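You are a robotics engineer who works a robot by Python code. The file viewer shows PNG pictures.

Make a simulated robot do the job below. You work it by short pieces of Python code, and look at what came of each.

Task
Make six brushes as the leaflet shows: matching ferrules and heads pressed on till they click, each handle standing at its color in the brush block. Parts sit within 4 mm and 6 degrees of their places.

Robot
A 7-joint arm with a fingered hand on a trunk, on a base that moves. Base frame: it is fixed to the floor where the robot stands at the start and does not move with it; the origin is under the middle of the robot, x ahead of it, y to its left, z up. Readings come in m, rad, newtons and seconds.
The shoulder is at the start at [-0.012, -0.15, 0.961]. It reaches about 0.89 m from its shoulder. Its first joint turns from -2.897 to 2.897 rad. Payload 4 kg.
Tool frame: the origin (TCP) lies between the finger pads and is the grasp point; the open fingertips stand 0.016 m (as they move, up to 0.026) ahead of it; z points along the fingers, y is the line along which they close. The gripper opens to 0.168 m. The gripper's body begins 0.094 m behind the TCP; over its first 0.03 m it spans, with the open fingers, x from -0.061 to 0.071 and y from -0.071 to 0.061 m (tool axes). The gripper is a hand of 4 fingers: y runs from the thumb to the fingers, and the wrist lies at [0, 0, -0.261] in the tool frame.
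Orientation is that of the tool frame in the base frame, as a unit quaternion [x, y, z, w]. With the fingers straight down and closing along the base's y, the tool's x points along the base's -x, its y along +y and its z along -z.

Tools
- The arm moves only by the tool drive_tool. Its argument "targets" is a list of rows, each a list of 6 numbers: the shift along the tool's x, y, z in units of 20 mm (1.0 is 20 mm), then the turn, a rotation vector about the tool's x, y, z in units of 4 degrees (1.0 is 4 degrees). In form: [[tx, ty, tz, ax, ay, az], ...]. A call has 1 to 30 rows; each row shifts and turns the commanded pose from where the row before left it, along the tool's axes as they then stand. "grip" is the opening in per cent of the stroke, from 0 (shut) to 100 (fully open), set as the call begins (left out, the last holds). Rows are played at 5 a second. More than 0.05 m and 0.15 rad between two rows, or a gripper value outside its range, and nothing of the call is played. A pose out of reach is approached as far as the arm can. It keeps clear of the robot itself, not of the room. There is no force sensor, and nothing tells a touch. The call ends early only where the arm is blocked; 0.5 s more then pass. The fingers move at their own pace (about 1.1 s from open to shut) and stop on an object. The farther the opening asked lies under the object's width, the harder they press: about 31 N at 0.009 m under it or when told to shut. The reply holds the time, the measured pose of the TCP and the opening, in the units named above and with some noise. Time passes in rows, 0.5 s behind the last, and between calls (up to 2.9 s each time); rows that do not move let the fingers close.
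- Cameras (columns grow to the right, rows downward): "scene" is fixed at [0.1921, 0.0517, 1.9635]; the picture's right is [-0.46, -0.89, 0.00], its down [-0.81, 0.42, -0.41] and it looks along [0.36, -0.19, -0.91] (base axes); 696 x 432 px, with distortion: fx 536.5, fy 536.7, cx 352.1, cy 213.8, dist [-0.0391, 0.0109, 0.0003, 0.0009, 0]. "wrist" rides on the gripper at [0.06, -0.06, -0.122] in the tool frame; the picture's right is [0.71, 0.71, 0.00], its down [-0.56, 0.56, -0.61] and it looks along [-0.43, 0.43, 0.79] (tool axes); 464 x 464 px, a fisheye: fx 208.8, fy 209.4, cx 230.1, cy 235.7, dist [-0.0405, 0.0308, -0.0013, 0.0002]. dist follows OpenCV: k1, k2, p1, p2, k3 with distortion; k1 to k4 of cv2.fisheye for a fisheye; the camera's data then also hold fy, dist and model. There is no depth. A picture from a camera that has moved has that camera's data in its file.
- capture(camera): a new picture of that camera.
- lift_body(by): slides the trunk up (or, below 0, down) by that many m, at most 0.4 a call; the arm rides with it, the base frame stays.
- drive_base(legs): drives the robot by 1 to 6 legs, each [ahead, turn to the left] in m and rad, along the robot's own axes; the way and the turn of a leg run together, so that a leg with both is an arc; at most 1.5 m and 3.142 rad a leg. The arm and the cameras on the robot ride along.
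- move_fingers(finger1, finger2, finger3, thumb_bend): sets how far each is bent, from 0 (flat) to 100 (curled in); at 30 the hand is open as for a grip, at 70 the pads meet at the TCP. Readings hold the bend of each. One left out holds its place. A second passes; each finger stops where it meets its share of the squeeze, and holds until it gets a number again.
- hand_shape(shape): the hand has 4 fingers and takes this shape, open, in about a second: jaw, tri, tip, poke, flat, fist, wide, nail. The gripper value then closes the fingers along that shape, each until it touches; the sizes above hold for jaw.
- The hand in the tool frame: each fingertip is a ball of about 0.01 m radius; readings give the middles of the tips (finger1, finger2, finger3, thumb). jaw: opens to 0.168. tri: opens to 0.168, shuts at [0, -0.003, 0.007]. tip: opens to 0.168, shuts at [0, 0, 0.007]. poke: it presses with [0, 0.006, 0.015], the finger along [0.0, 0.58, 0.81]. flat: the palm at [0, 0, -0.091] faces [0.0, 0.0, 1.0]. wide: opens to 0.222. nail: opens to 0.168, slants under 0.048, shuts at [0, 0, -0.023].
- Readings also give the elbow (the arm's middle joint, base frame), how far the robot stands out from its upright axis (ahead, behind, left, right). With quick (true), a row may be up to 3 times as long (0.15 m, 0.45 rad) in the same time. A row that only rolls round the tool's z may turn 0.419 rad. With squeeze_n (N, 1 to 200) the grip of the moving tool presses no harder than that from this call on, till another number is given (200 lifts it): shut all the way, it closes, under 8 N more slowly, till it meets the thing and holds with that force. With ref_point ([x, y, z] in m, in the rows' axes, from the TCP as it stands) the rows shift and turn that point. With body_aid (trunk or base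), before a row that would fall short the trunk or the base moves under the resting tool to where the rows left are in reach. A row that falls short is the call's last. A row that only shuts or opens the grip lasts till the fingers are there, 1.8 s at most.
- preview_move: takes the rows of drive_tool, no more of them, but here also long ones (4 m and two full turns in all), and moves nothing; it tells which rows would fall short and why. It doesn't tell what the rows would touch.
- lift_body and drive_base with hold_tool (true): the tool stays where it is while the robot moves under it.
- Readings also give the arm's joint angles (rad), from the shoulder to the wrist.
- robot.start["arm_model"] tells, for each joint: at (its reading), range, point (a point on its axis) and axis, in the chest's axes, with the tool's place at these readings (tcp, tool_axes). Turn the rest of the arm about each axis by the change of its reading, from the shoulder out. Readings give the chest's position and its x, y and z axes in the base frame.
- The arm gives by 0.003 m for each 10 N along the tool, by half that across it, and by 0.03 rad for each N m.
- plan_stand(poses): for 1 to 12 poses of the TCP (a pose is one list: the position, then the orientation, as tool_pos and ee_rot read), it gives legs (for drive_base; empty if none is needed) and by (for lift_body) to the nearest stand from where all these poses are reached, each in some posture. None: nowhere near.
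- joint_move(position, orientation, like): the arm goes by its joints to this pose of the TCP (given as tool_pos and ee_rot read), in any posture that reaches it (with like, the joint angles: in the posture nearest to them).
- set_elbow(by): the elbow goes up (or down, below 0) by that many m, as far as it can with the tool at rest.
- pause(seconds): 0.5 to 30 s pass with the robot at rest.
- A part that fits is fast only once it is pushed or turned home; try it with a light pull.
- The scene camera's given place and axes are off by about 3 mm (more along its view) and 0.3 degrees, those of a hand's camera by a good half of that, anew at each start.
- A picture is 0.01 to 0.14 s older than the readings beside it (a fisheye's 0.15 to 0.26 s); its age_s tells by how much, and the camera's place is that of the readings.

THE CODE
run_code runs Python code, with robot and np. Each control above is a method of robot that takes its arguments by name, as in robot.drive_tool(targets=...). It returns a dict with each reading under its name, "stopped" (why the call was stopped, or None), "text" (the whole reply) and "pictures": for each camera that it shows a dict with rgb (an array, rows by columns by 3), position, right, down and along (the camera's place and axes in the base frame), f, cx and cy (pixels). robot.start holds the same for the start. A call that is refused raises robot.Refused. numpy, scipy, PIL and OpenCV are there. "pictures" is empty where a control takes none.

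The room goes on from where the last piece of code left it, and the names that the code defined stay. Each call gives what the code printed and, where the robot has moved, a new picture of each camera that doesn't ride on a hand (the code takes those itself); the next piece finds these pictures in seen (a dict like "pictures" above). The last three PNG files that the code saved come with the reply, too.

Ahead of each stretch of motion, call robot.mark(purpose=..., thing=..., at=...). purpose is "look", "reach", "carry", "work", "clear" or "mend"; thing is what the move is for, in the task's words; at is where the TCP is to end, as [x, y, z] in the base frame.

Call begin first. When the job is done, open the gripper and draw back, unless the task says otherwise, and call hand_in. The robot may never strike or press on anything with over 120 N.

Request:
begin()

```text
The code runs in /workdir/runs/start0.
clock: 0.0
tool_pos: [0.1938, -0.3339, 1.1023]
ee_rot: [0.001, 1.0, 0.0, 0.0]
width: 0.1682
shape: jaw
bend: [30.0, 30.0, 30.0, 30.0]
fingertips: [[0.0926, 0.0, 0.0079], [-0.0007, 0.0933, 0.0072], [-0.093, 0.0003, 0.0072], [0.0001, -0.0933, 0.0068]]
joint angles: [2.018, -1.285, -0.162, 1.658, -0.002, 1.646, -2.304]
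elbow: [-0.0157, -0.1447, 1.3055]
trunk travel left (down, up): [-0.525, 0.065]
robot x, y, heading: [0.0028, 0.0001, 0.003]
stands out: [0.298, 0.255, 0.267, 0.44]
chest position: [-0.0004, 0.0004, 1.0411]
chest axes: [[1.0, 0.0, 0.0001], [0.0, 1.0, 0.0001], [-0.0001, -0.0001, 1.0]]
at 0 s; pictures: scene
```

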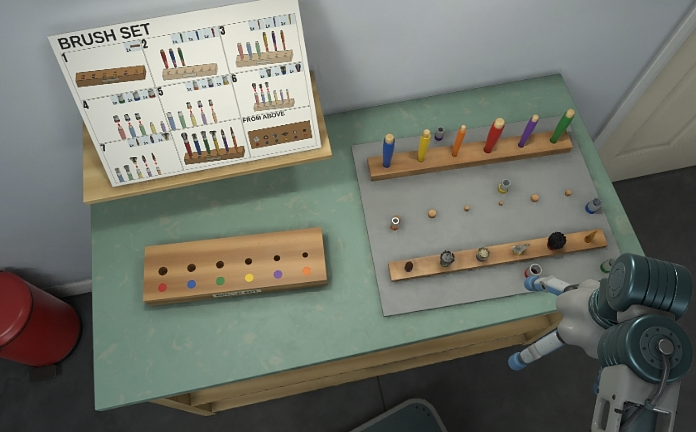

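```python
import numpy as np, cv2
from PIL import Image
s=robot.start
print({k:(v if k not in('pictures',) else list(v)) for k,v in s.items()})
p=s['pictures']['scene']
print({k:v for k,v in p.items() if k!='rgb'})
sc0=p
def crop(rgb,x0,y0,x1,y1,sc,name):
    im=Image.fromarray(rgb[y0:y1,x0:x1]).resize((int((x1-x0)*sc),int((y1-y0)*sc)),Image.LANCZOS); im.save(name)
crop(p['rgb'],40,0,340,200,5,'a.png')
crop(p['rgb'],345,85,645,325,5,'b.png')
w=robot.capture(camera='wrist')
print(w.keys())
wp=w['pictures']['wrist']
print({k:v for k,v in wp.items() if k!='rgb'})
Image.fromarray(wp['rgb']).resize((928,928),Image.LANCZOS).save('c.png')
```

```text
{'stopped': None, 'text': 'clock: 0.0\ntool_pos: [0.1938, -0.3339, 1.1023]\nee_rot: [0.001, 1.0, 0.0, 0.0]\nwidth: 0.1682\nshape: jaw\nbend: [30.0, 30.0, 30.0, 30.0]\nfingertips: [[0.0926, 0.0, 0.0079], [-0.0007, 0.0933, 0.0072], [-0.093, 0.0003, 0.0072], [0.0001, -0.0933, 0.0068]]\njoint angles: [2.018, -1.285, -0.162, 1.658, -0.002, 1.646, -2.304]\nelbow: [-0.0157, -0.1447, 1.3055]\ntrunk travel left (down, up): [-0.525, 0.065]\nrobot x, y, heading: [0.0028, 0.0001, 0.003]\nstands out: [0.298, 0.255, 0.267, 0.44]\nchest position: [-0.0004, 0.0004, 1.0411]\nchest axes: [[1.0, 0.0, 0.0001], [0.0, 1.0, 0.0001], [-0.0001, -0.0001, 1.0]]', 'clock': 0.0, 'tool_pos': [0.1938, -0.3339, 1.1023], 'ee_rot': [0.001, 1.0, 0.0, 0.0], 'width': 0.1682, 'shape': 'jaw', 'bend': [30.0, 30.0, 30.0, 30.0], 'fingertips': [[0.0926, 0.0, 0.0079], [-0.0007, 0.0933, 0.0072], [-0.093, 0.0003, 0.0072], [0.0001, -0.0933, 0.0068]], 'joint angles': [2.018, -1.285, -0.162, 1.658, -0.002, 1.646, -2.304], 'elbow': [-0.0157, -0.1447, 1.3055], 'trunk travel left (down, up)': [-0.525, 0.065], 'robot x, y, heading': [0.0028, 0.0001, 0.003], 'stands out': [0.298, 0.255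, 0.267, 0.44], 'chest position': [-0.0004, 0.0004, 1.0411], 'chest axes': [[1.0, 0.0, 0.0001], [0.0, 1.0, 0.0001], [-0.0001, -0.0001, 1.0]], 'pictures': ['scene', 'wrist'], 'arm_model': {'at': [2.01725, -1.28369, -0.16197, 1.65841, -0.00105, 1.64532, -2.30314], 'range': [[-2.86234, 2.86234], [-2.35619, 2.35619], [-1.46608, 2.05949], [0.03491, 2.56563], [-1.46608, 1.46608], [-2.00713, 2.00713], [-3.00197, 3.00197]], 'point': [[0.06, 0.0, -0.1597], [-0.0116, -0.1497, -0.0797], [-0.0116, -0.1497, 0.0001], [-0.0167, -0.1451, 0.2647], [0.1381, -0.2845, 0.3163], [0.1936, -0.3344, 0.3219], [0.1936, -0.3344, 0.2519]], 'axis': [[-0.0001, -0.0001, -1.0], [-0.0001, -0.0001, -1.0], [0.6694, 0.7429, -0.0001], [0.6694, 0.7429, -0.0001], [0.0552, -0.0498, -0.9972], [0.6686, 0.7436, -0.0002], [-0.0002, -0.0001, -1.0]], 'slides': [False, False, False, False, False, False, False], 'tcp': [0.1935, -0.3345, 0.0611], 'tool_axes': [[-1.0, 0.0, 0.0002], [0.0, 1.0, -0.0001], [-0.0002, -0.0001, -1.0]]}}
{'position': array([0.1921, 0.0517, 1.9635]), 'right': array([-0.4564, -0.8898,  0.    ]), 'down': array([-0.813 ,  0.417 , -0.4064]), 'along': array([ 0.3616, -0.1855, -0.9137]), 'f': 536.5, 'cx': 352.1, 'cy': 213.8, 'fy': 536.7, 'dist': array([-0.0391,  0.0109,  0.0003,  0.0009,  0.    ]), 'model': 'radial', 'age_s': 0.086}
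dict_keys(['stopped', 'text', 'taken', 'pictures'])
{'position': array([ 0.1328, -0.3941,  1.225 ]), 'right': array([-0.7072,  0.707 ,  0.0016]), 'down': array([0.5583, 0.5571, 0.6149]), 'along': array([ 0.4338,  0.4358, -0.7886]), 'f': 208.8, 'cx': 230.1, 'cy': 235.7, 'fy': 209.4, 'dist': array([-0.0405,  0.0308, -0.0013,  0.0002]), 'model': 'fisheye', 'age_s': 0.216}
at 0 s; pictures: a.png, b.png, c.png
```

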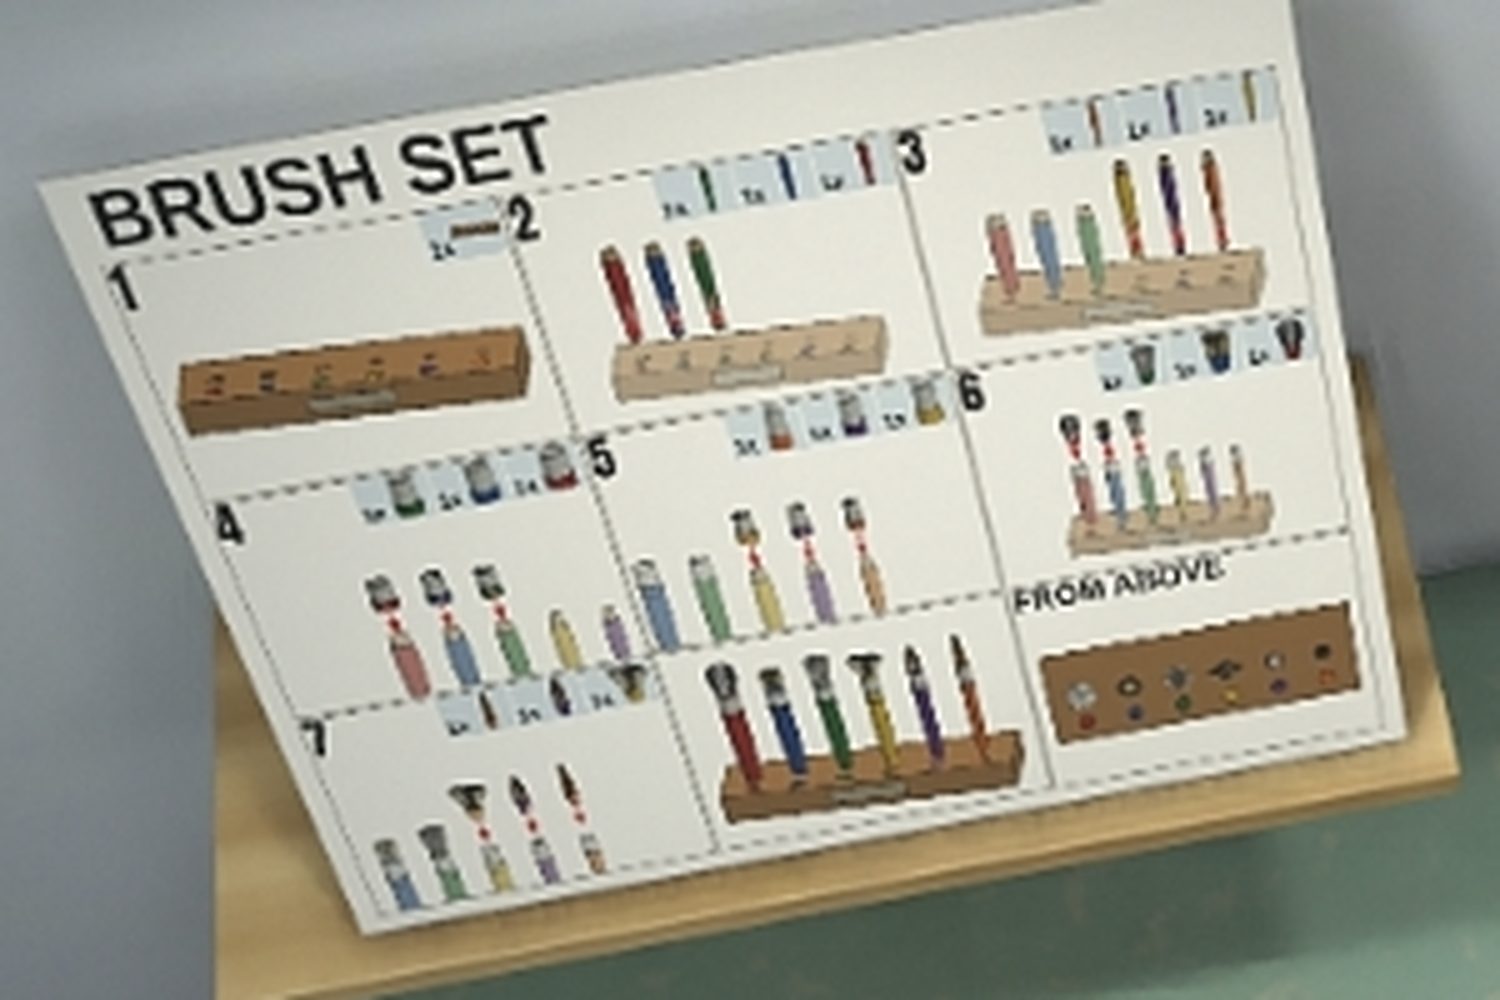

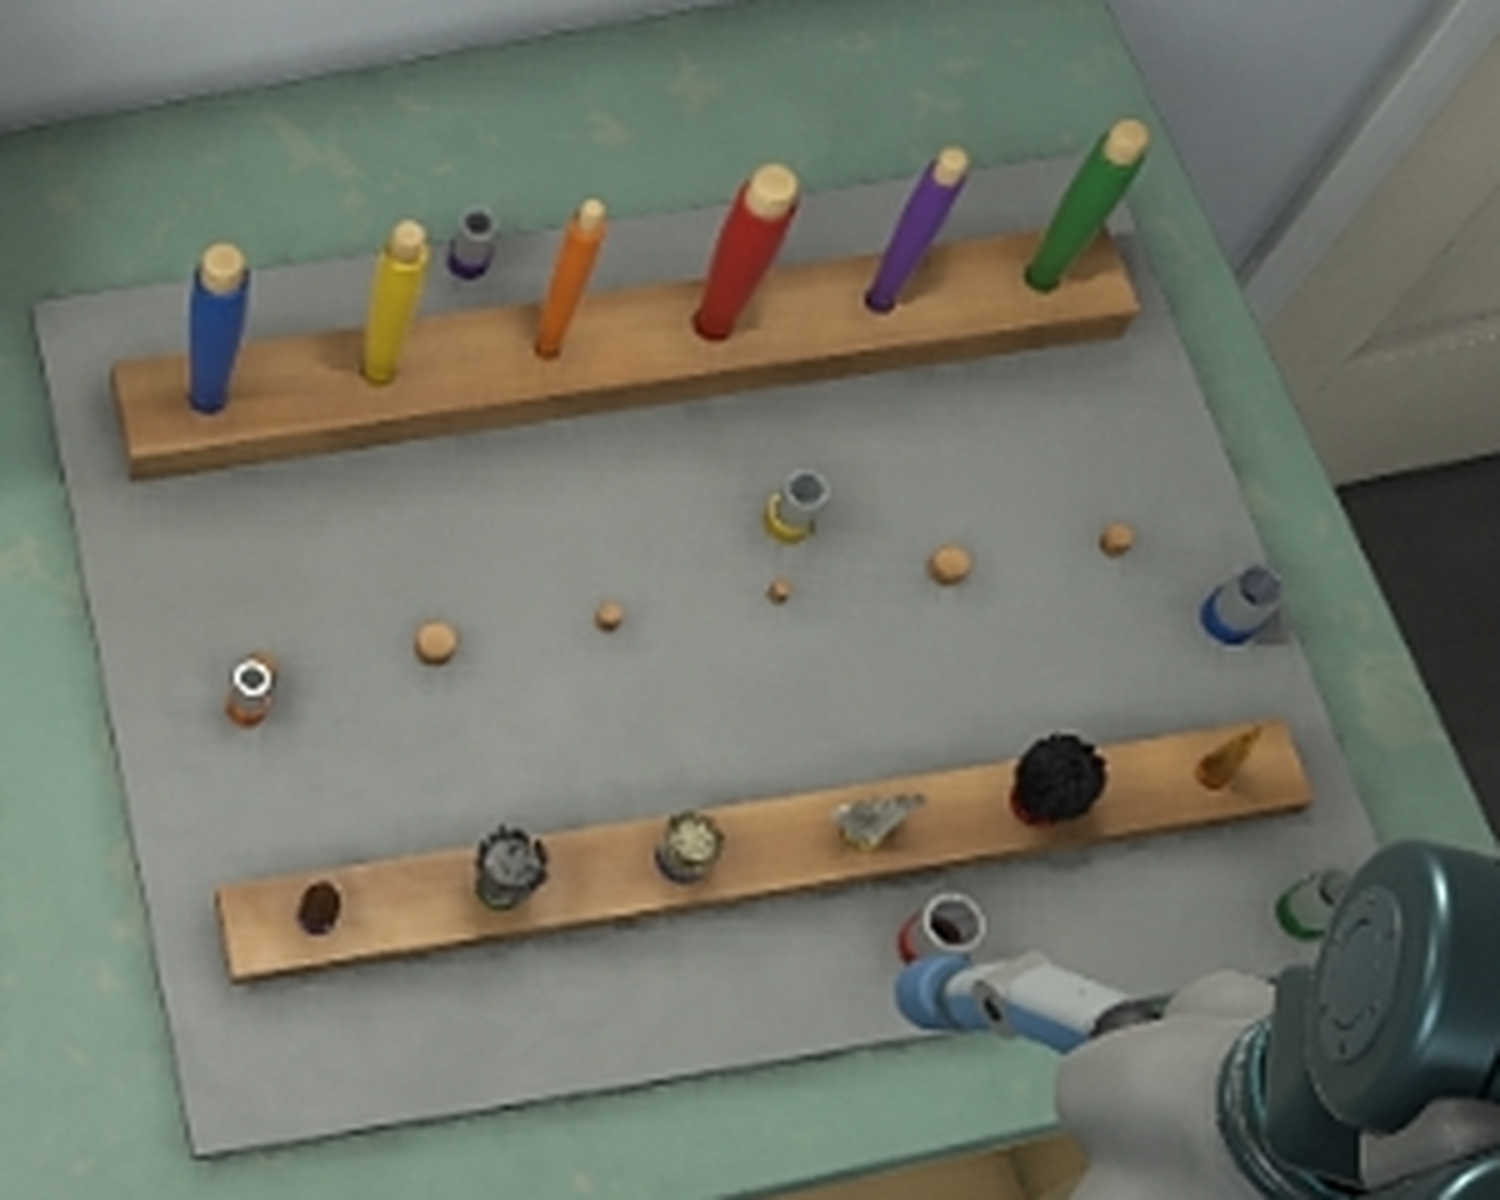

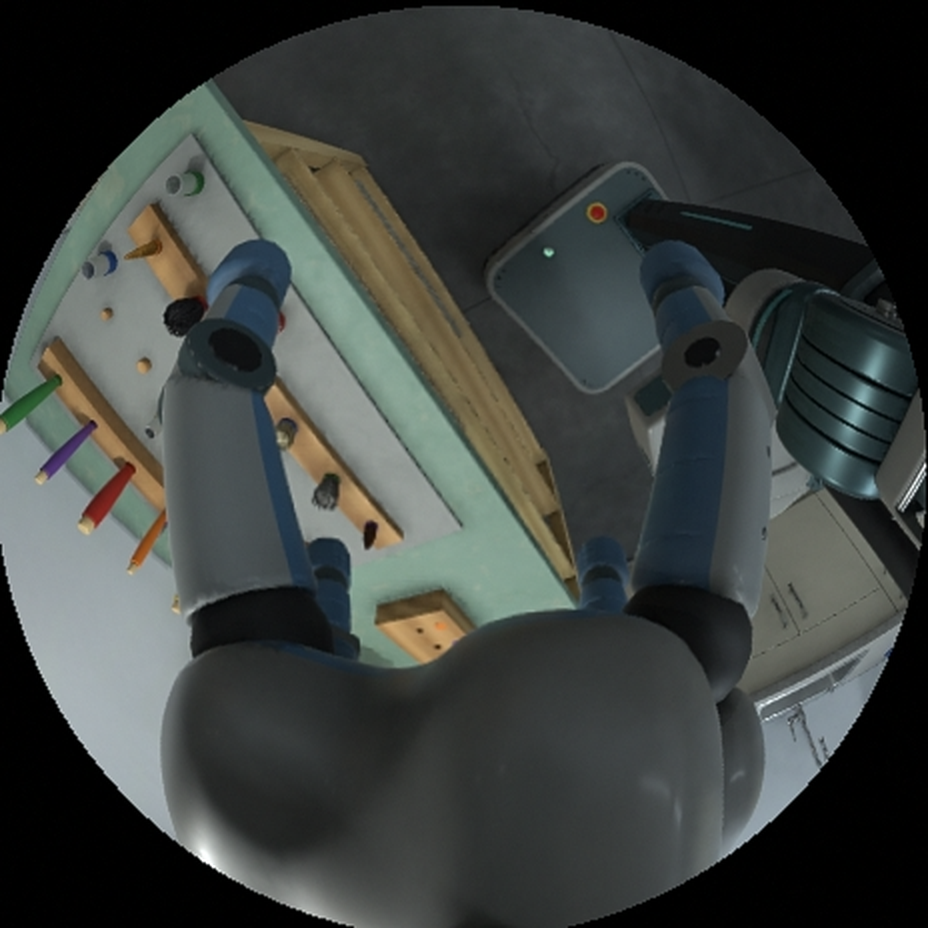

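```python
from scipy.spatial.transform import Rotation as Rot
def avg(cam,n=8):
    acc=None
    for i in range(n):
        p=robot.capture(camera=cam)['pictures'][cam]
        acc=p['rgb'].astype(float) if acc is None else acc+p['rgb']
    p=dict(p); p['rgb']=(acc/n+.5).astype(np.uint8); p['f32']=acc/n
    return p
def camR(p): 
    R=np.array([p['right'],p['down'],p['along']]).T
    U,_,Vt=np.linalg.svd(R); return U@Vt
def K(p): return np.array([[p['f'],0,p['cx']],[0,p.get('fy',p['f']),p['cy']],[0,0,1.]])
def proj(p,X):
    X=np.atleast_2d(np.array(X,float)); Xc=(X-p['position'])@camR(p)
    if p['model']=='fisheye':
        r=np.hypot(Xc[:,0],Xc[:,1])+1e-12; th=np.arctan2(r,Xc[:,2]); k=p['dist']
        td=th*(1+k[0]*th**2+k[1]*th**4+k[2]*th**6+k[3]*th**8)
        return np.c_[p['cx']+p['f']*td*Xc[:,0]/r,p['cy']+p['fy']*td*Xc[:,1]/r]
    x=Xc[:,0]/Xc[:,2]; y=Xc[:,1]/Xc[:,2]; r2=x*x+y*y; k=p['dist']
    g=1+k[0]*r2+k[1]*r2**2+k[4]*r2**3
    return np.c_[p['cx']+p['f']*(x*g+2*k[2]*x*y+k[3]*(r2+2*x*x)),p['cy']+p['fy']*(y*g+k[2]*(r2+2*y*y)+2*k[3]*x*y)]
def ray(p,uv):
    uv=np.atleast_2d(np.array(uv,float))
    if p['model']=='fisheye':
        x=(uv[:,0]-p['cx'])/p['f']; y=(uv[:,1]-p['cy'])/p['fy']; td=np.hypot(x,y)+1e-12; th=td.copy(); k=p['dist']
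        for i in range(20):
            th=th-(th*(1+k[0]*th**2+k[1]*th**4+k[2]*th**6+k[3]*th**8)-td)/(1+3*k[0]*th**2+5*k[1]*th**4+7*k[2]*th**6+9*k[3]*th**8)
        d=np.c_[np.sin(th)*x/td,np.sin(th)*y/td,np.cos(th)]
    else:
        q=cv2.undistortPoints(uv.reshape(-1,1,2),K(p),np.array(p['dist'])).reshape(-1,2)
        d=np.c_[q,np.ones(len(q))]; d/=np.linalg.norm(d,axis=1)[:,None]
    return d@camR(p).T
def onz(p,uv,z):
    d=ray(p,uv); t=(z-p['position'][2])/d[:,2]; return p['position']+d*t[:,None]
def tri(obs):
    A=np.zeros((3,3)); b=np.zeros(3)
    for p,uv in obs:
        d=ray(p,uv)[0]; M=np.eye(3)-np.outer(d,d); A+=M; b+=M@p['position']
    X=np.linalg.solve(A,b)
    return X,[np.round(proj(p,X)[0]-uv,2) for p,uv in obs]
np.set_printoptions(precision=4,suppress=True,linewidth=150)
S0=avg('scene',12); W0=avg('wrist',8)
src=np.float32([[40+38/5,183/5],[40+1290/5,-28/5],[40+1405/5,735/5],[40+365/5,935/5]])-0.5
dst=np.float32([[0,0],[1800,0],[1800,1300],[0,1300]])
H=cv2.getPerspectiveTransform(src,dst)
Image.fromarray(cv2.warpPerspective(S0['rgb'],H,(1800,1300),flags=cv2.INTER_LANCZOS4)).save('a.png')
crop(S0['rgb'],130,215,340,315,8,'b.png')
crop(W0['rgb'],0,40,260,340,5,'c.png')
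```

```text
at 0 s; pictures: a.png, b.png, c.png
```

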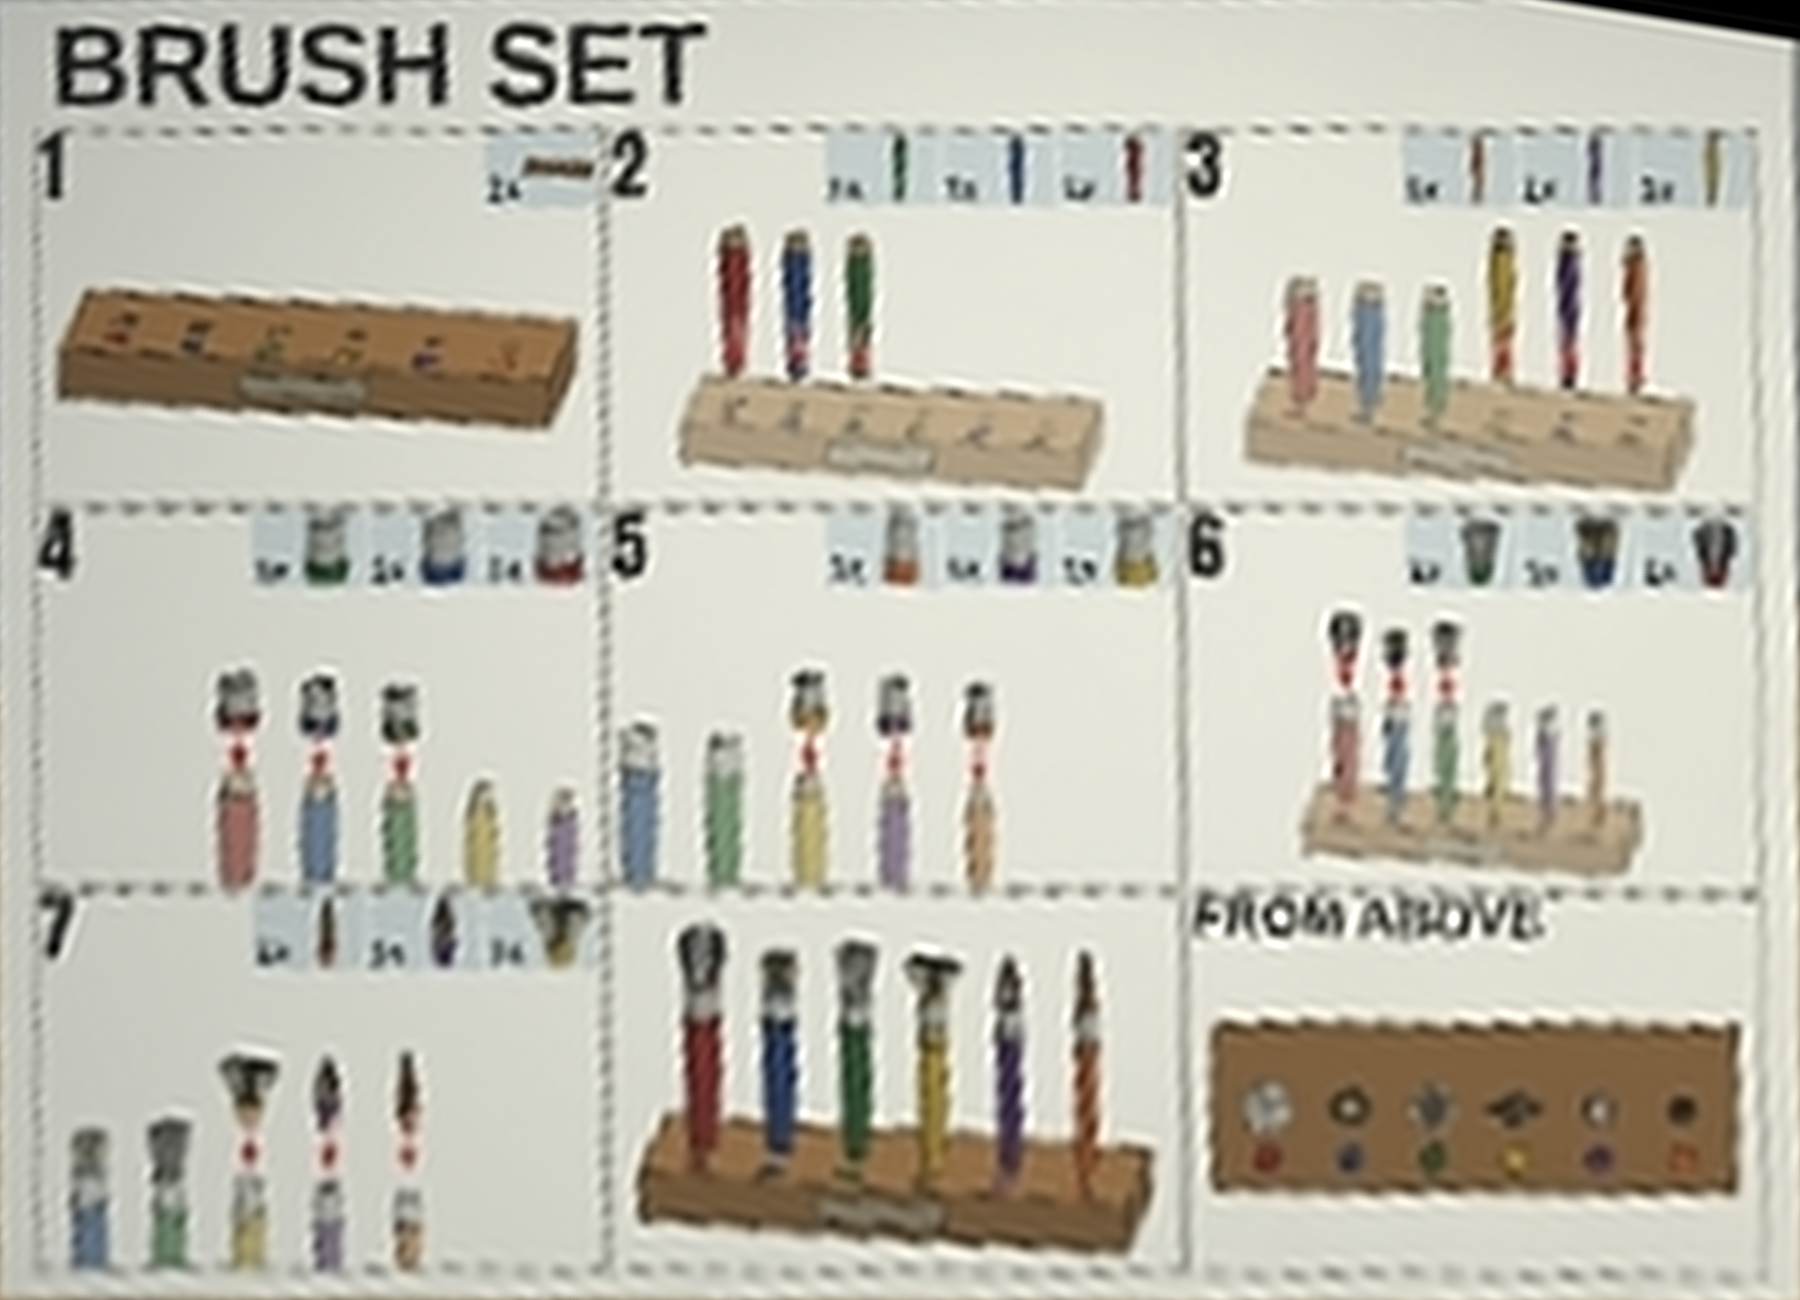

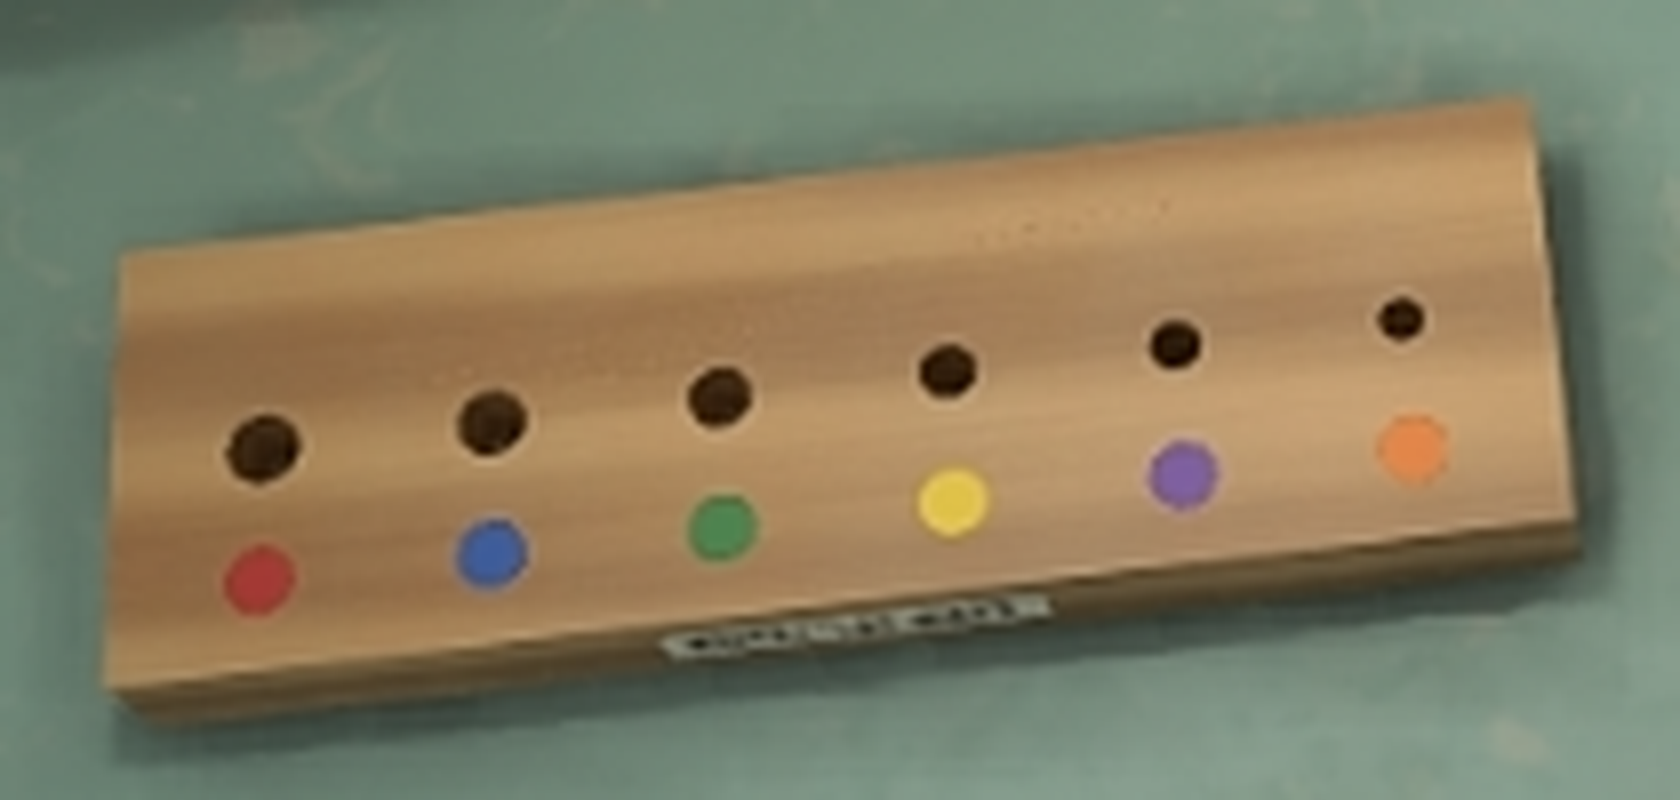

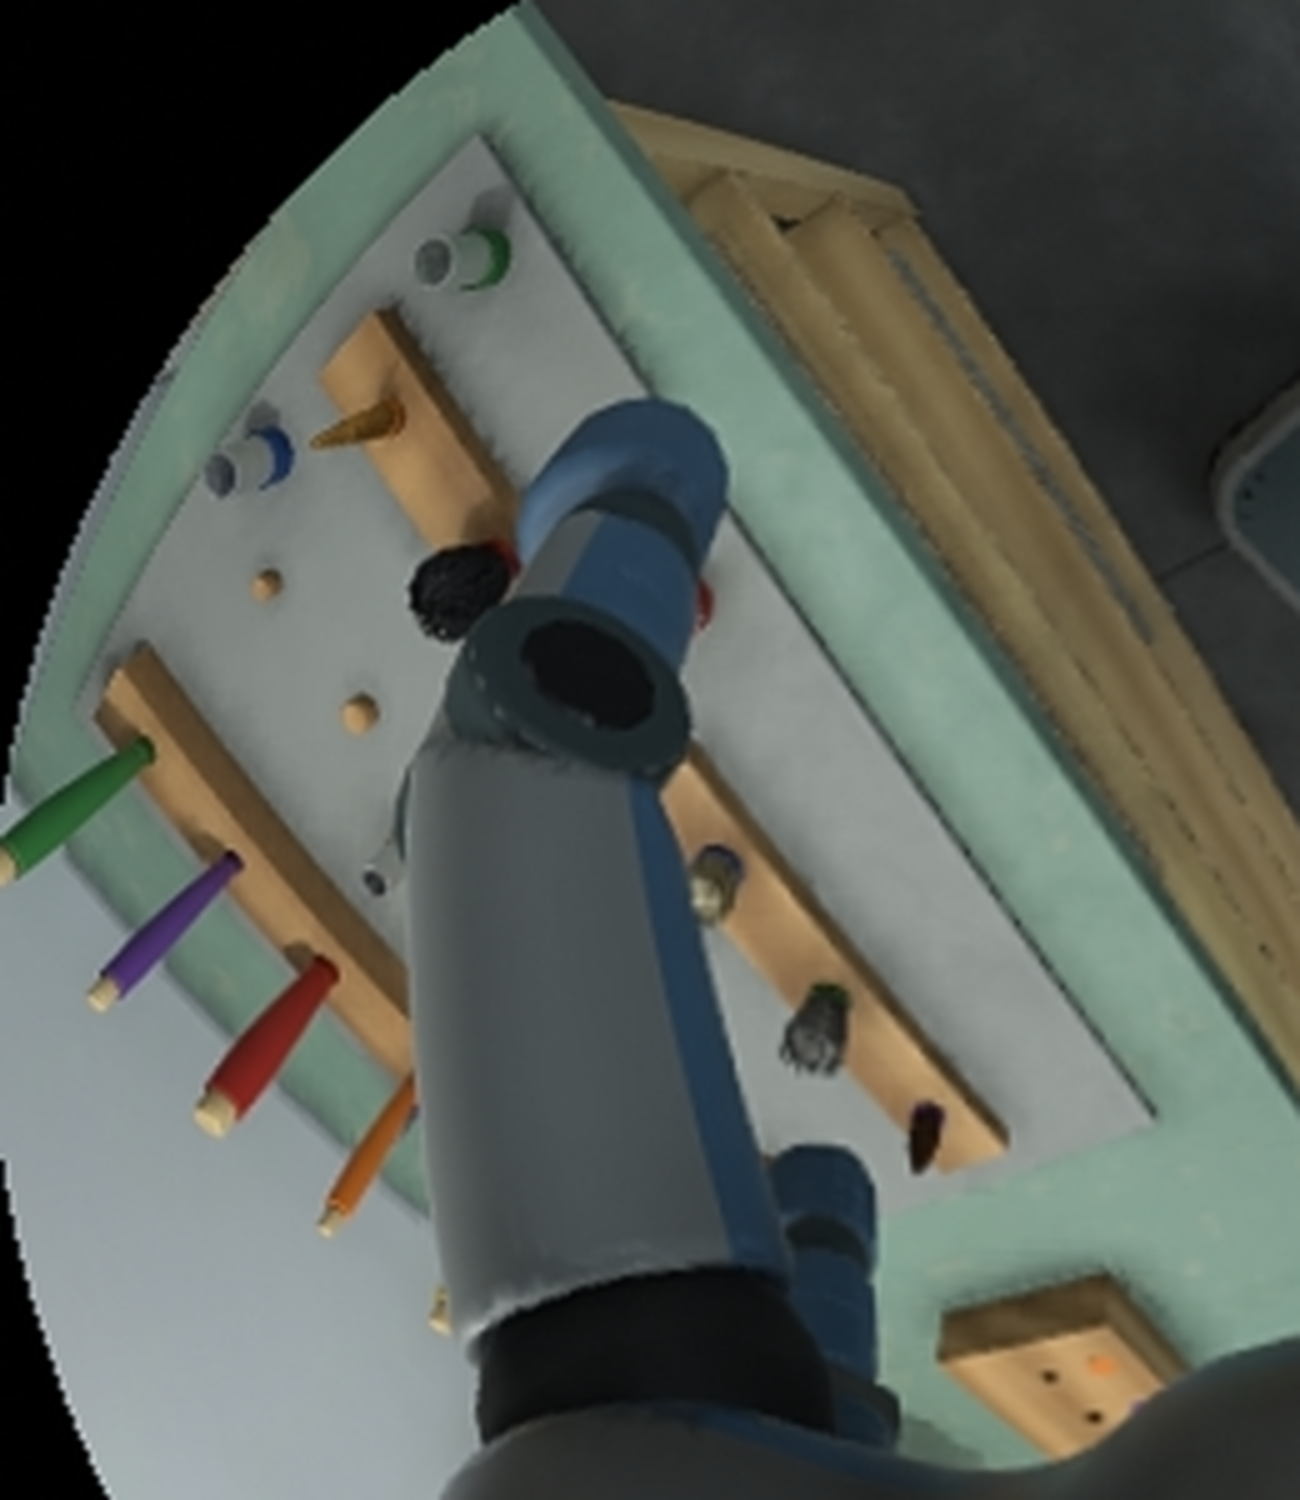

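```python
def sb(x,y): return np.array([345+x/5-.5,85+y/5-.5])
def wc(x,y): return np.array([x/5-.5,40+y/5-.5])
def bb(x,y): return np.array([130+x/8-.5,215+y/8-.5])
pairs={
'peg6':(sb(1118,537),wc(265,585)),
'peg5':(sb(950,562),wc(359,714)),
'blueF top':(sb(1259,584),wc(220,476)),
'yelF top':(sb(806,488),wc(374,882)),
'orange head tip':(sb(1260,728),wc(312,445)),
'purple handle top':(sb(954,160),wc(100,998)),
'red handle top':(sb(775,183),wc(213,1118)),
'orange handle top':(sb(593,209),wc(326,1228)),
'mat corner':(sb(197,1157),wc(1158,1118)),
'headrack NL':(sb(232,978),wc(1005,1150)),
'headrack FR':(sb(1286,720),wc(320,377)),
'headrack NR':(sb(1311,797),wc(378,312)),
'handlerack NR':(sb(1138,309),wc(130,662)),
'block orange hole':(bb(1401,318),wc(1050,1377)),
'block purple hole':(bb(1175,344),wc(1094,1417)),
'block orange dot':(bb(1412,450),wc(1102,1365)),
'block FR':(bb(1530,98),wc(940,1358)),
'block NR':(bb(1576,517),wc(1110,1322)),
}
for k,(a,b) in pairs.items():
    print(k,*tri([(S0,a),(W0,b)]))
```

```text
peg6 [ 0.4482 -0.633   0.8713] [array([-0.13,  0.08]), array([-0.12, -0.05])]
peg5 [ 0.4734 -0.5582  0.8696] [array([-0.01,  0.01]), array([-0.01, -0.  ])]
blueF top [ 0.394  -0.6567  0.9002] [array([-0.25,  0.11]), array([-0.22, -0.12])]
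yelF top [ 0.5268 -0.5078  0.8961] [array([ 0.26, -0.25]), array([0.31, 0.03])]
orange head tip [ 0.3345 -0.5956  0.9295] [array([-0.42,  0.22]), array([-0.45, -0.2 ])]
purple handle top [ 0.5974 -0.5978  0.9999] [array([-0.34,  0.19]), array([-0.3 , -0.07])]
red handle top [ 0.6226 -0.5224  0.9996] [array([-0.33,  0.25]), array([-0.32, -0.04])]
orange handle top [ 0.6467 -0.4467  1.0005] [array([ 0.13, -0.12]), array([0.14, 0.  ])]
mat corner [ 0.3941 -0.1265  0.8562] [array([ 0.04, -0.67]), array([ 0.52, -0.18])]
headrack NL [ 0.4525 -0.1746  0.8717] [array([ 0.23, -1.19]), array([ 0.97, -0.27])]
headrack FR [ 0.3384 -0.6358  0.885 ] [array([-0.54,  0.26]), array([-0.5 , -0.26])]
headrack NR [ 0.3052 -0.6273  0.878 ] [array([-0.59,  0.3 ]), array([-0.57, -0.3 ])]
handlerack NR [ 0.5391 -0.7053  0.8807] [array([-1.09,  0.51]), array([-0.85, -0.38])]
block orange hole [ 0.5798 -0.0347  0.8925] [array([ 0.17, -0.74]), array([ 0.49, -0.14])]
block purple hole [0.6008 0.0216 0.8918] [array([ 0.16, -0.75]), array([ 0.46, -0.14])]
block orange dot [ 0.5459 -0.0218  0.8917] [array([ 0.15, -0.82]), array([ 0.54, -0.16])]
block FR [ 0.6213 -0.0921  0.8887] [array([ 0.03, -0.09]), array([ 0.06, -0.02])]
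block NR [ 0.5092 -0.0512  0.8906] [array([ 0.03, -0.19]), array([ 0.13, -0.04])]
at 0 s; pictures: none, as the robot has not moved
```

```python
ZT=0.855
print('table corners',onz(S0,[[96,410],[530,318],[562,73],[91,203],[325,125]],ZT))
holes_px={'red':bb(263,449),'blue':bb(492,423),'green':bb(719,397),'yellow':bb(947,370),'purple':bb(1175,344),'orange':bb(1401,318)}
holes={k:onz(S0,v,0.892)[0] for k,v in holes_px.items()}
print(holes)
d=holes['orange']-holes['red']; print(np.linalg.norm(d),np.degrees(np.arctan2(d[1],d[0])))
hb={'blue':sb(208,402),'yellow':sb(378,375),'orange':sb(547,349),'red':sb(713,326),'purple':sb(880,302),'green':sb(1043,280)}
ht={'blue':sb(224,261),'yellow':sb(409,235),'orange':sb(593,209),'red':sb(775,183),'purple':sb(954,160),'green':sb(1130,136)}
for k in hb: print(k,onz(S0,hb[k],0.882)[0],onz(S0,ht[k],1.0)[0])
ft={'orange':sb(252,679),'purple':sb(478,222),'yellow':sb(806,488),'blue':sb(1259,584),'red':sb(954,922),'green':sb(1337,888)}
for k in ft: print('F',k,onz(S0,ft[k],0.898)[0])
hd={'purple':sb(318,922),'green':sb(500,888),'blue':sb(680,862),'yellow':sb(862,832),'red':sb(1037,803),'orange':sb(1212,776)}
for k in hd: print('H',k,onz(S0,hd[k],0.882)[0])
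print('leaflet shelf',onz(S0,[[84,200],[331,153]],1.0),onz(S0,[[84,200],[331,153]],1.1))
crop(S0['rgb'],80,280,600,432,3,'a.png')
crop(W0['rgb'],100,40,464,340,4,'b.png')
```

```text
table corners [[ 0.4852  0.4683  0.855 ]
 [ 0.249  -0.3954  0.855 ]
 [ 0.7376 -0.8371  0.855 ]
 [ 0.9298  0.3498  0.855 ]
 [ 0.8724 -0.2228  0.855 ]]
{'red': array([0.6819, 0.2482, 0.892 ]), 'blue': array([0.6611, 0.1917, 0.892 ]), 'green': array([0.6406, 0.1357, 0.892 ]), 'yellow': array([0.6201, 0.0791, 0.892 ]), 'purple': array([0.5993, 0.0226, 0.892 ]), 'orange': array([ 0.5787, -0.0337,  0.892 ])}
0.30017683381990246 -110.11209998034967
blue [ 0.6939 -0.2936  0.882 ] [ 0.6955 -0.2944  1.    ]
yellow [ 0.6706 -0.3704  0.882 ] [ 0.6712 -0.3702  1.    ]
orange [ 0.6468 -0.4474  0.882 ] [ 0.6468 -0.4465  1.    ]
red [ 0.622  -0.5232  0.882 ] [ 0.6226 -0.5231  1.    ]
purple [ 0.5972 -0.6007  0.882 ] [ 0.5974 -0.5987  1.    ]
green [ 0.5721 -0.6767  0.882 ] [ 0.573  -0.6745  1.    ]
F orange [ 0.5579 -0.2399  0.898 ]
F purple [ 0.7134 -0.4473  0.898 ]
F yellow [ 0.526  -0.5059  0.898 ]
F blue [ 0.3943 -0.6589  0.898 ]
F red [ 0.3274 -0.4473  0.898 ]
F green [ 0.2652 -0.6005  0.898 ]
H purple [ 0.4529 -0.2149  0.882 ]
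H green [ 0.4307 -0.2912  0.882 ]
H blue [ 0.4055 -0.3657  0.882 ]
H yellow [ 0.3812 -0.4428  0.882 ]
H red [ 0.3574 -0.518   0.882 ]
H orange [ 0.3325 -0.5937  0.882 ]
leaflet shelf [[ 0.8464  0.3217  1.    ]
 [ 0.716  -0.1679  1.    ]] [[ 0.7785  0.2937  1.1   ]
 [ 0.6616 -0.1451  1.1   ]]
at 0 s; pictures: a.png, b.png
```

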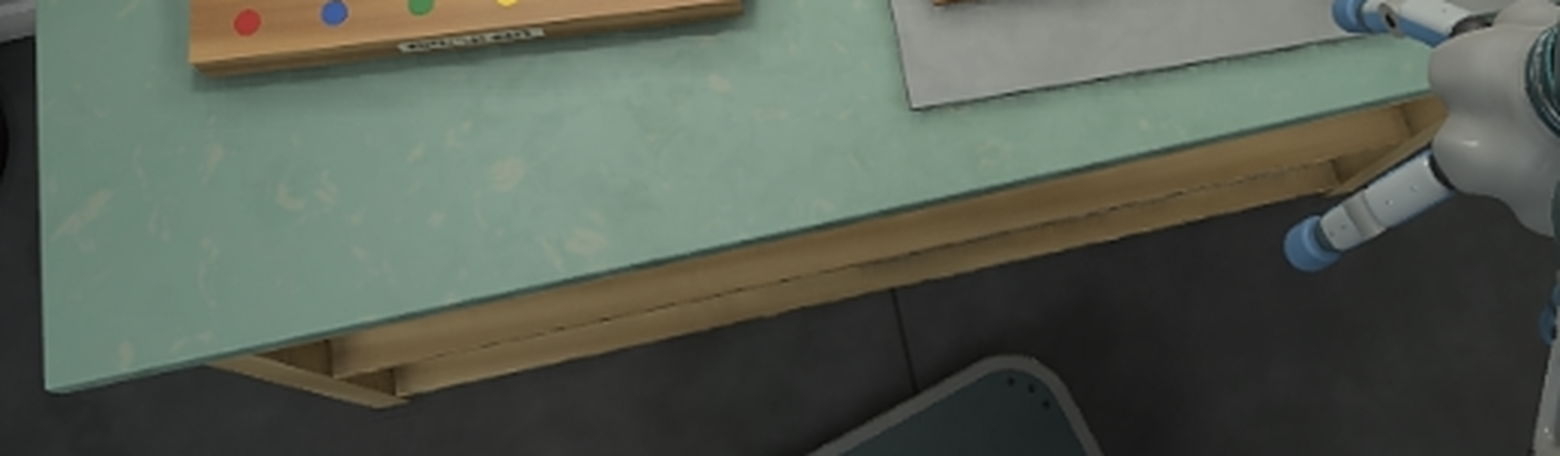

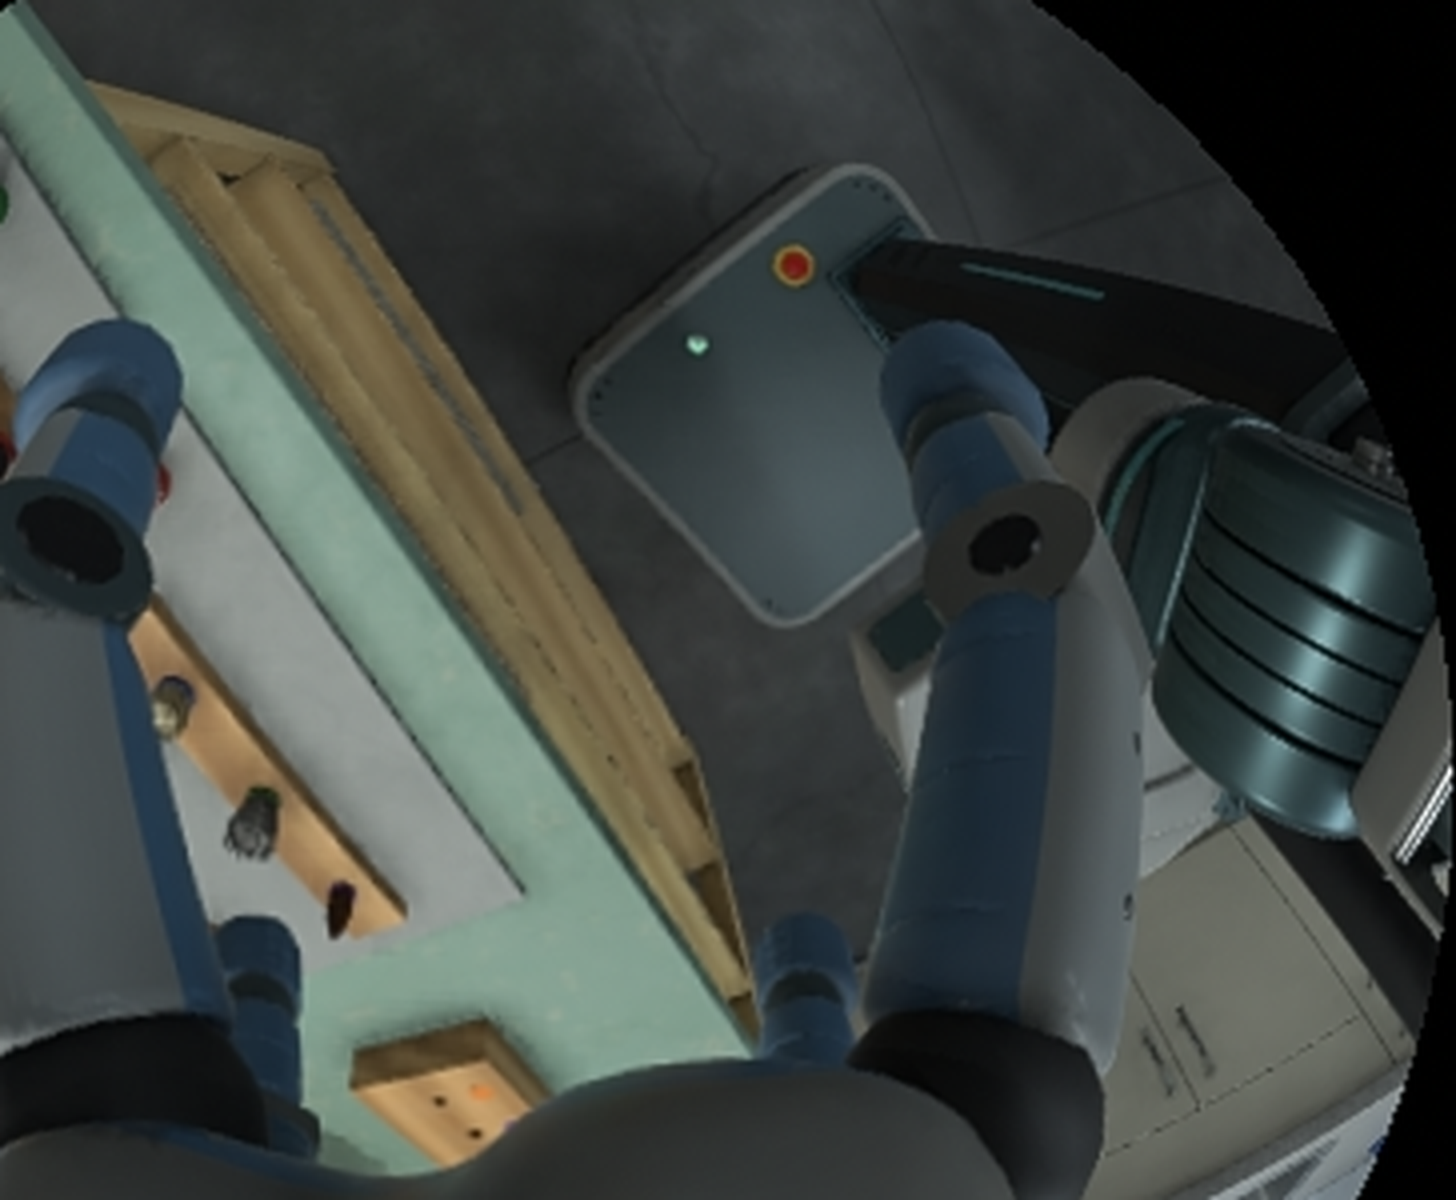

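```python
n=np.array([0.9646,-0.2638,0]); l=np.array([0.2638,0.9646,0])
uv=lambda X: np.c_[np.atleast_2d(X)@n,np.atleast_2d(X)@l,np.atleast_2d(X)[:,2]]
def sa(x,y): return np.array([80+x/3-.5,280+y/3-.5])
def wb(x,y): return np.array([100+x/4-.5,40+y/4-.5])
print('shelf foot',uv(onz(S0,[sa(380,408),sa(408,401),sa(1340,195)],0)), uv(onz(W0,[wb(333,172)],0)))
print('shelf R foot tri',uv(tri([(S0,sa(1340,195)),(W0,wb(333,172))])[0]))
print('edge',uv(onz(S0,[sa(46,387),sa(700,248),sa(1420,92)],ZT)),uv(onz(W0,[wb(8,0),wb(300,430),wb(740,1040)],ZT)))
print('base corner tri',tri([(S0,sa(1025,355)),(W0,wb(570,392))]))
for z in (0.15,0.2,0.25,0.3): print(z,onz(W0,[wb(570,392),wb(790,628),wb(860,163),wb(670,528),wb(700,262)],z))
def down(yaw):
    return (Rot.from_euler('z',yaw,degrees=True)*Rot.from_quat([0,1,0,0])).as_quat()
q=list(down(0))
P=[[0.6819,0.2482,1.0],[0.6819,0.2482,1.09],[0.573,-0.675,0.98],[0.573,-0.675,1.03],[0.7134,-0.4473,0.88],[0.2652,-0.6005,0.88],[0.394,-0.659,0.88],[0.6955,-0.2944,1.03]]
for sub in (P,P[:2],P[2:4],P[2:],P[:2]+P[4:]):
    try:
        r=robot.plan_stand(poses=[p+q for p in sub]); print(r['text'])
    except Exception as e: print(e)
```

```text
shelf foot [[ 0.3838  0.5718  0.    ]
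 [ 0.3849  0.5392  0.    ]
 [ 0.3883 -0.5907 -0.    ]] [[ 0.4014 -0.5707  0.    ]]
shelf R foot tri [[ 0.3786 -0.5457  0.1307]]
edge [[ 0.3478  0.5819  0.855 ]
 [ 0.3497  0.1442  0.855 ]
 [ 0.3502 -0.3686  0.855 ]] [[ 0.3545 -0.5898  0.855 ]
 [ 0.3612 -0.3214  0.855 ]
 [ 0.3512  0.2167  0.855 ]]
base corner tri (array([ 0.2301, -0.2119,  0.1924]), [array([-0.01, -0.03]), array([ 0.01, -0.01])])
0.15 [[ 0.2342 -0.2044  0.15  ]
 [ 0.2329  0.2733  0.15  ]
 [-0.2653 -0.195   0.15  ]
 [ 0.267   0.0285  0.15  ]
 [-0.0072 -0.2218  0.15  ]]
0.2 [[ 0.2295 -0.2133  0.2   ]
 [ 0.2282  0.2423  0.2   ]
 [-0.2468 -0.2043  0.2   ]
 [ 0.2607  0.0088  0.2   ]
 [-0.0007 -0.2298  0.2   ]]
0.25 [[ 0.2248 -0.2221  0.25  ]
 [ 0.2236  0.2113  0.25  ]
 [-0.2283 -0.2135  0.25  ]
 [ 0.2545 -0.0108  0.25  ]
 [ 0.0058 -0.2378  0.25  ]]
0.3 [[ 0.2201 -0.2309  0.3   ]
 [ 0.2189  0.1802  0.3   ]
 [-0.2097 -0.2228  0.3   ]
 [ 0.2483 -0.0305  0.3   ]
 [ 0.0123 -0.2458  0.3   ]]
legs: None
by: None
legs: [[0.0, 1.107], [0.5031, 0.0], [0.0, -0.059]]
by: 0.0
legs: [[0.0, -1.227], [1.115, 0.0], [0.0, 2.798]]
by: 0.0
legs: None
by: None
legs: None
by: None
at 0 s; pictures: scene
```

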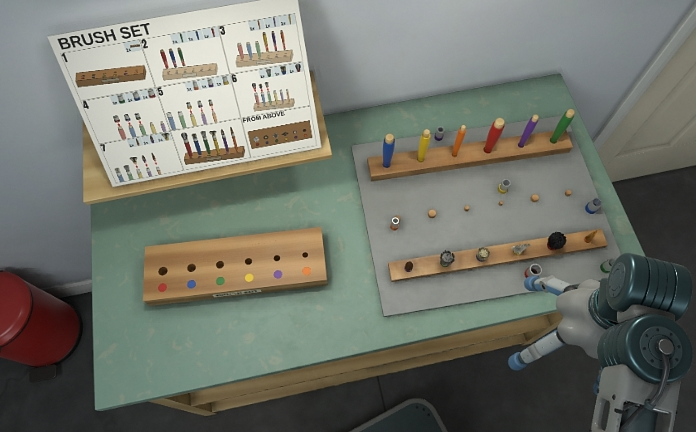

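```python
AM=robot.start['arm_model']
def fk(q,allp=False):
    R=np.eye(3); t=np.zeros(3); pts=[]
    for i in range(7):
        a=np.array(AM['axis'][i]); p=np.array(AM['point'][i])
        pts.append(R@p+t)
        Ri=Rot.from_rotvec(a/np.linalg.norm(a)*(q[i]-AM['at'][i])).as_matrix()
        t=t+R@(p-Ri@p); R=R@Ri
    tcp=R@np.array(AM['tcp'])+t; Rt=R@np.array(AM['tool_axes']).T
    return (tcp,Rt,np.array(pts)) if allp else (tcp,Rt)
p0=np.array(s['tool_pos']); R0=Rot.from_quat(s['ee_rot'])
def prev_to(pts):
    rows=[]; c=p0
    for p in pts:
        d=R0.inv().apply(np.array(p)-c); rows.append(list(d/0.02)+[0,0,0]); c=np.array(p)
    return robot.preview_move(targets=rows)
for ang in (-45,0,50):
    dirv=np.array([np.cos(np.radians(ang)),np.sin(np.radians(ang)),0])
    pts=[np.array([0.06,0,0.97-0.065])+dirv*r for r in np.arange(0.55,0.73,0.01)]
    r=prev_to([[0.5,-0.2,1.0]]+pts); print(ang,r['text'],'\n')
im=cv2.resize(W0['rgb'],None,fx=3,fy=3,interpolation=cv2.INTER_CUBIC)
im=(255*(im/255.)**0.6).astype(np.uint8)
pts=np.array(AM['point'])+np.array([0,0,1.0411])
for i,u in enumerate(proj(W0,pts[:3])):
    cv2.circle(im,tuple(((u+.5)*3).astype(int)),5,(255,0,0),-1); cv2.putText(im,str(i+1),tuple(((u+.5)*3).astype(int)),0,1,(255,255,0),2)
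Image.fromarray(im).save('a.png')
```

```text
-45 would fall short: row 18, 19 (row 18: the arm can't take that pose from this posture; short by 0.005 m and 0.0 rad; no clear posture reaches the last pose from here; it does with the base 0.1 m ahead and 0.0 to the left; it does with the tool turned by [-0.262, 0.0, 0.0] rad about the base axes; with body_aid the robot looks for a place from which the rows are in reach)
fingertips at the last pose, as now bent (base frame): [[0.476, -0.51, 0.898], [0.569, -0.417, 0.898], [0.662, -0.51, 0.898], [0.569, -0.603, 0.898]] 

0 would fall short: row 19 (row 19: the arm can't take that pose from this posture; short by 0.012 m and 0.0 rad; no clear posture reaches the last pose from here; it does with the base 0.1 m ahead and 0.0 to the left; it does with the tool turned by [0.192, -0.192, 0.0] rad about the base axes; with body_aid the robot looks for a place from which the rows are in reach)
fingertips at the last pose, as now bent (base frame): [[0.686, 0.0, 0.898], [0.779, 0.093, 0.898], [0.872, 0.0, 0.898], [0.779, -0.093, 0.898]] 

50 would fall short: row 19 (row 19: the arm can't take that pose from this posture; short by 0.011 m and 0.0 rad; no clear posture reaches the last pose from here; it does with the base 0.1 m ahead and 0.0 to the left; it does with the tool turned by [0.262, 0.0, 0.0] rad about the base axes; with body_aid the robot looks for a place from which the rows are in reach)
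fingertips at the last pose, as now bent (base frame): [[0.427, 0.552, 0.898], [0.52, 0.645, 0.898], [0.613, 0.552, 0.898], [0.52, 0.459, 0.898]]
at 0 s; pictures: scene, a.png
```

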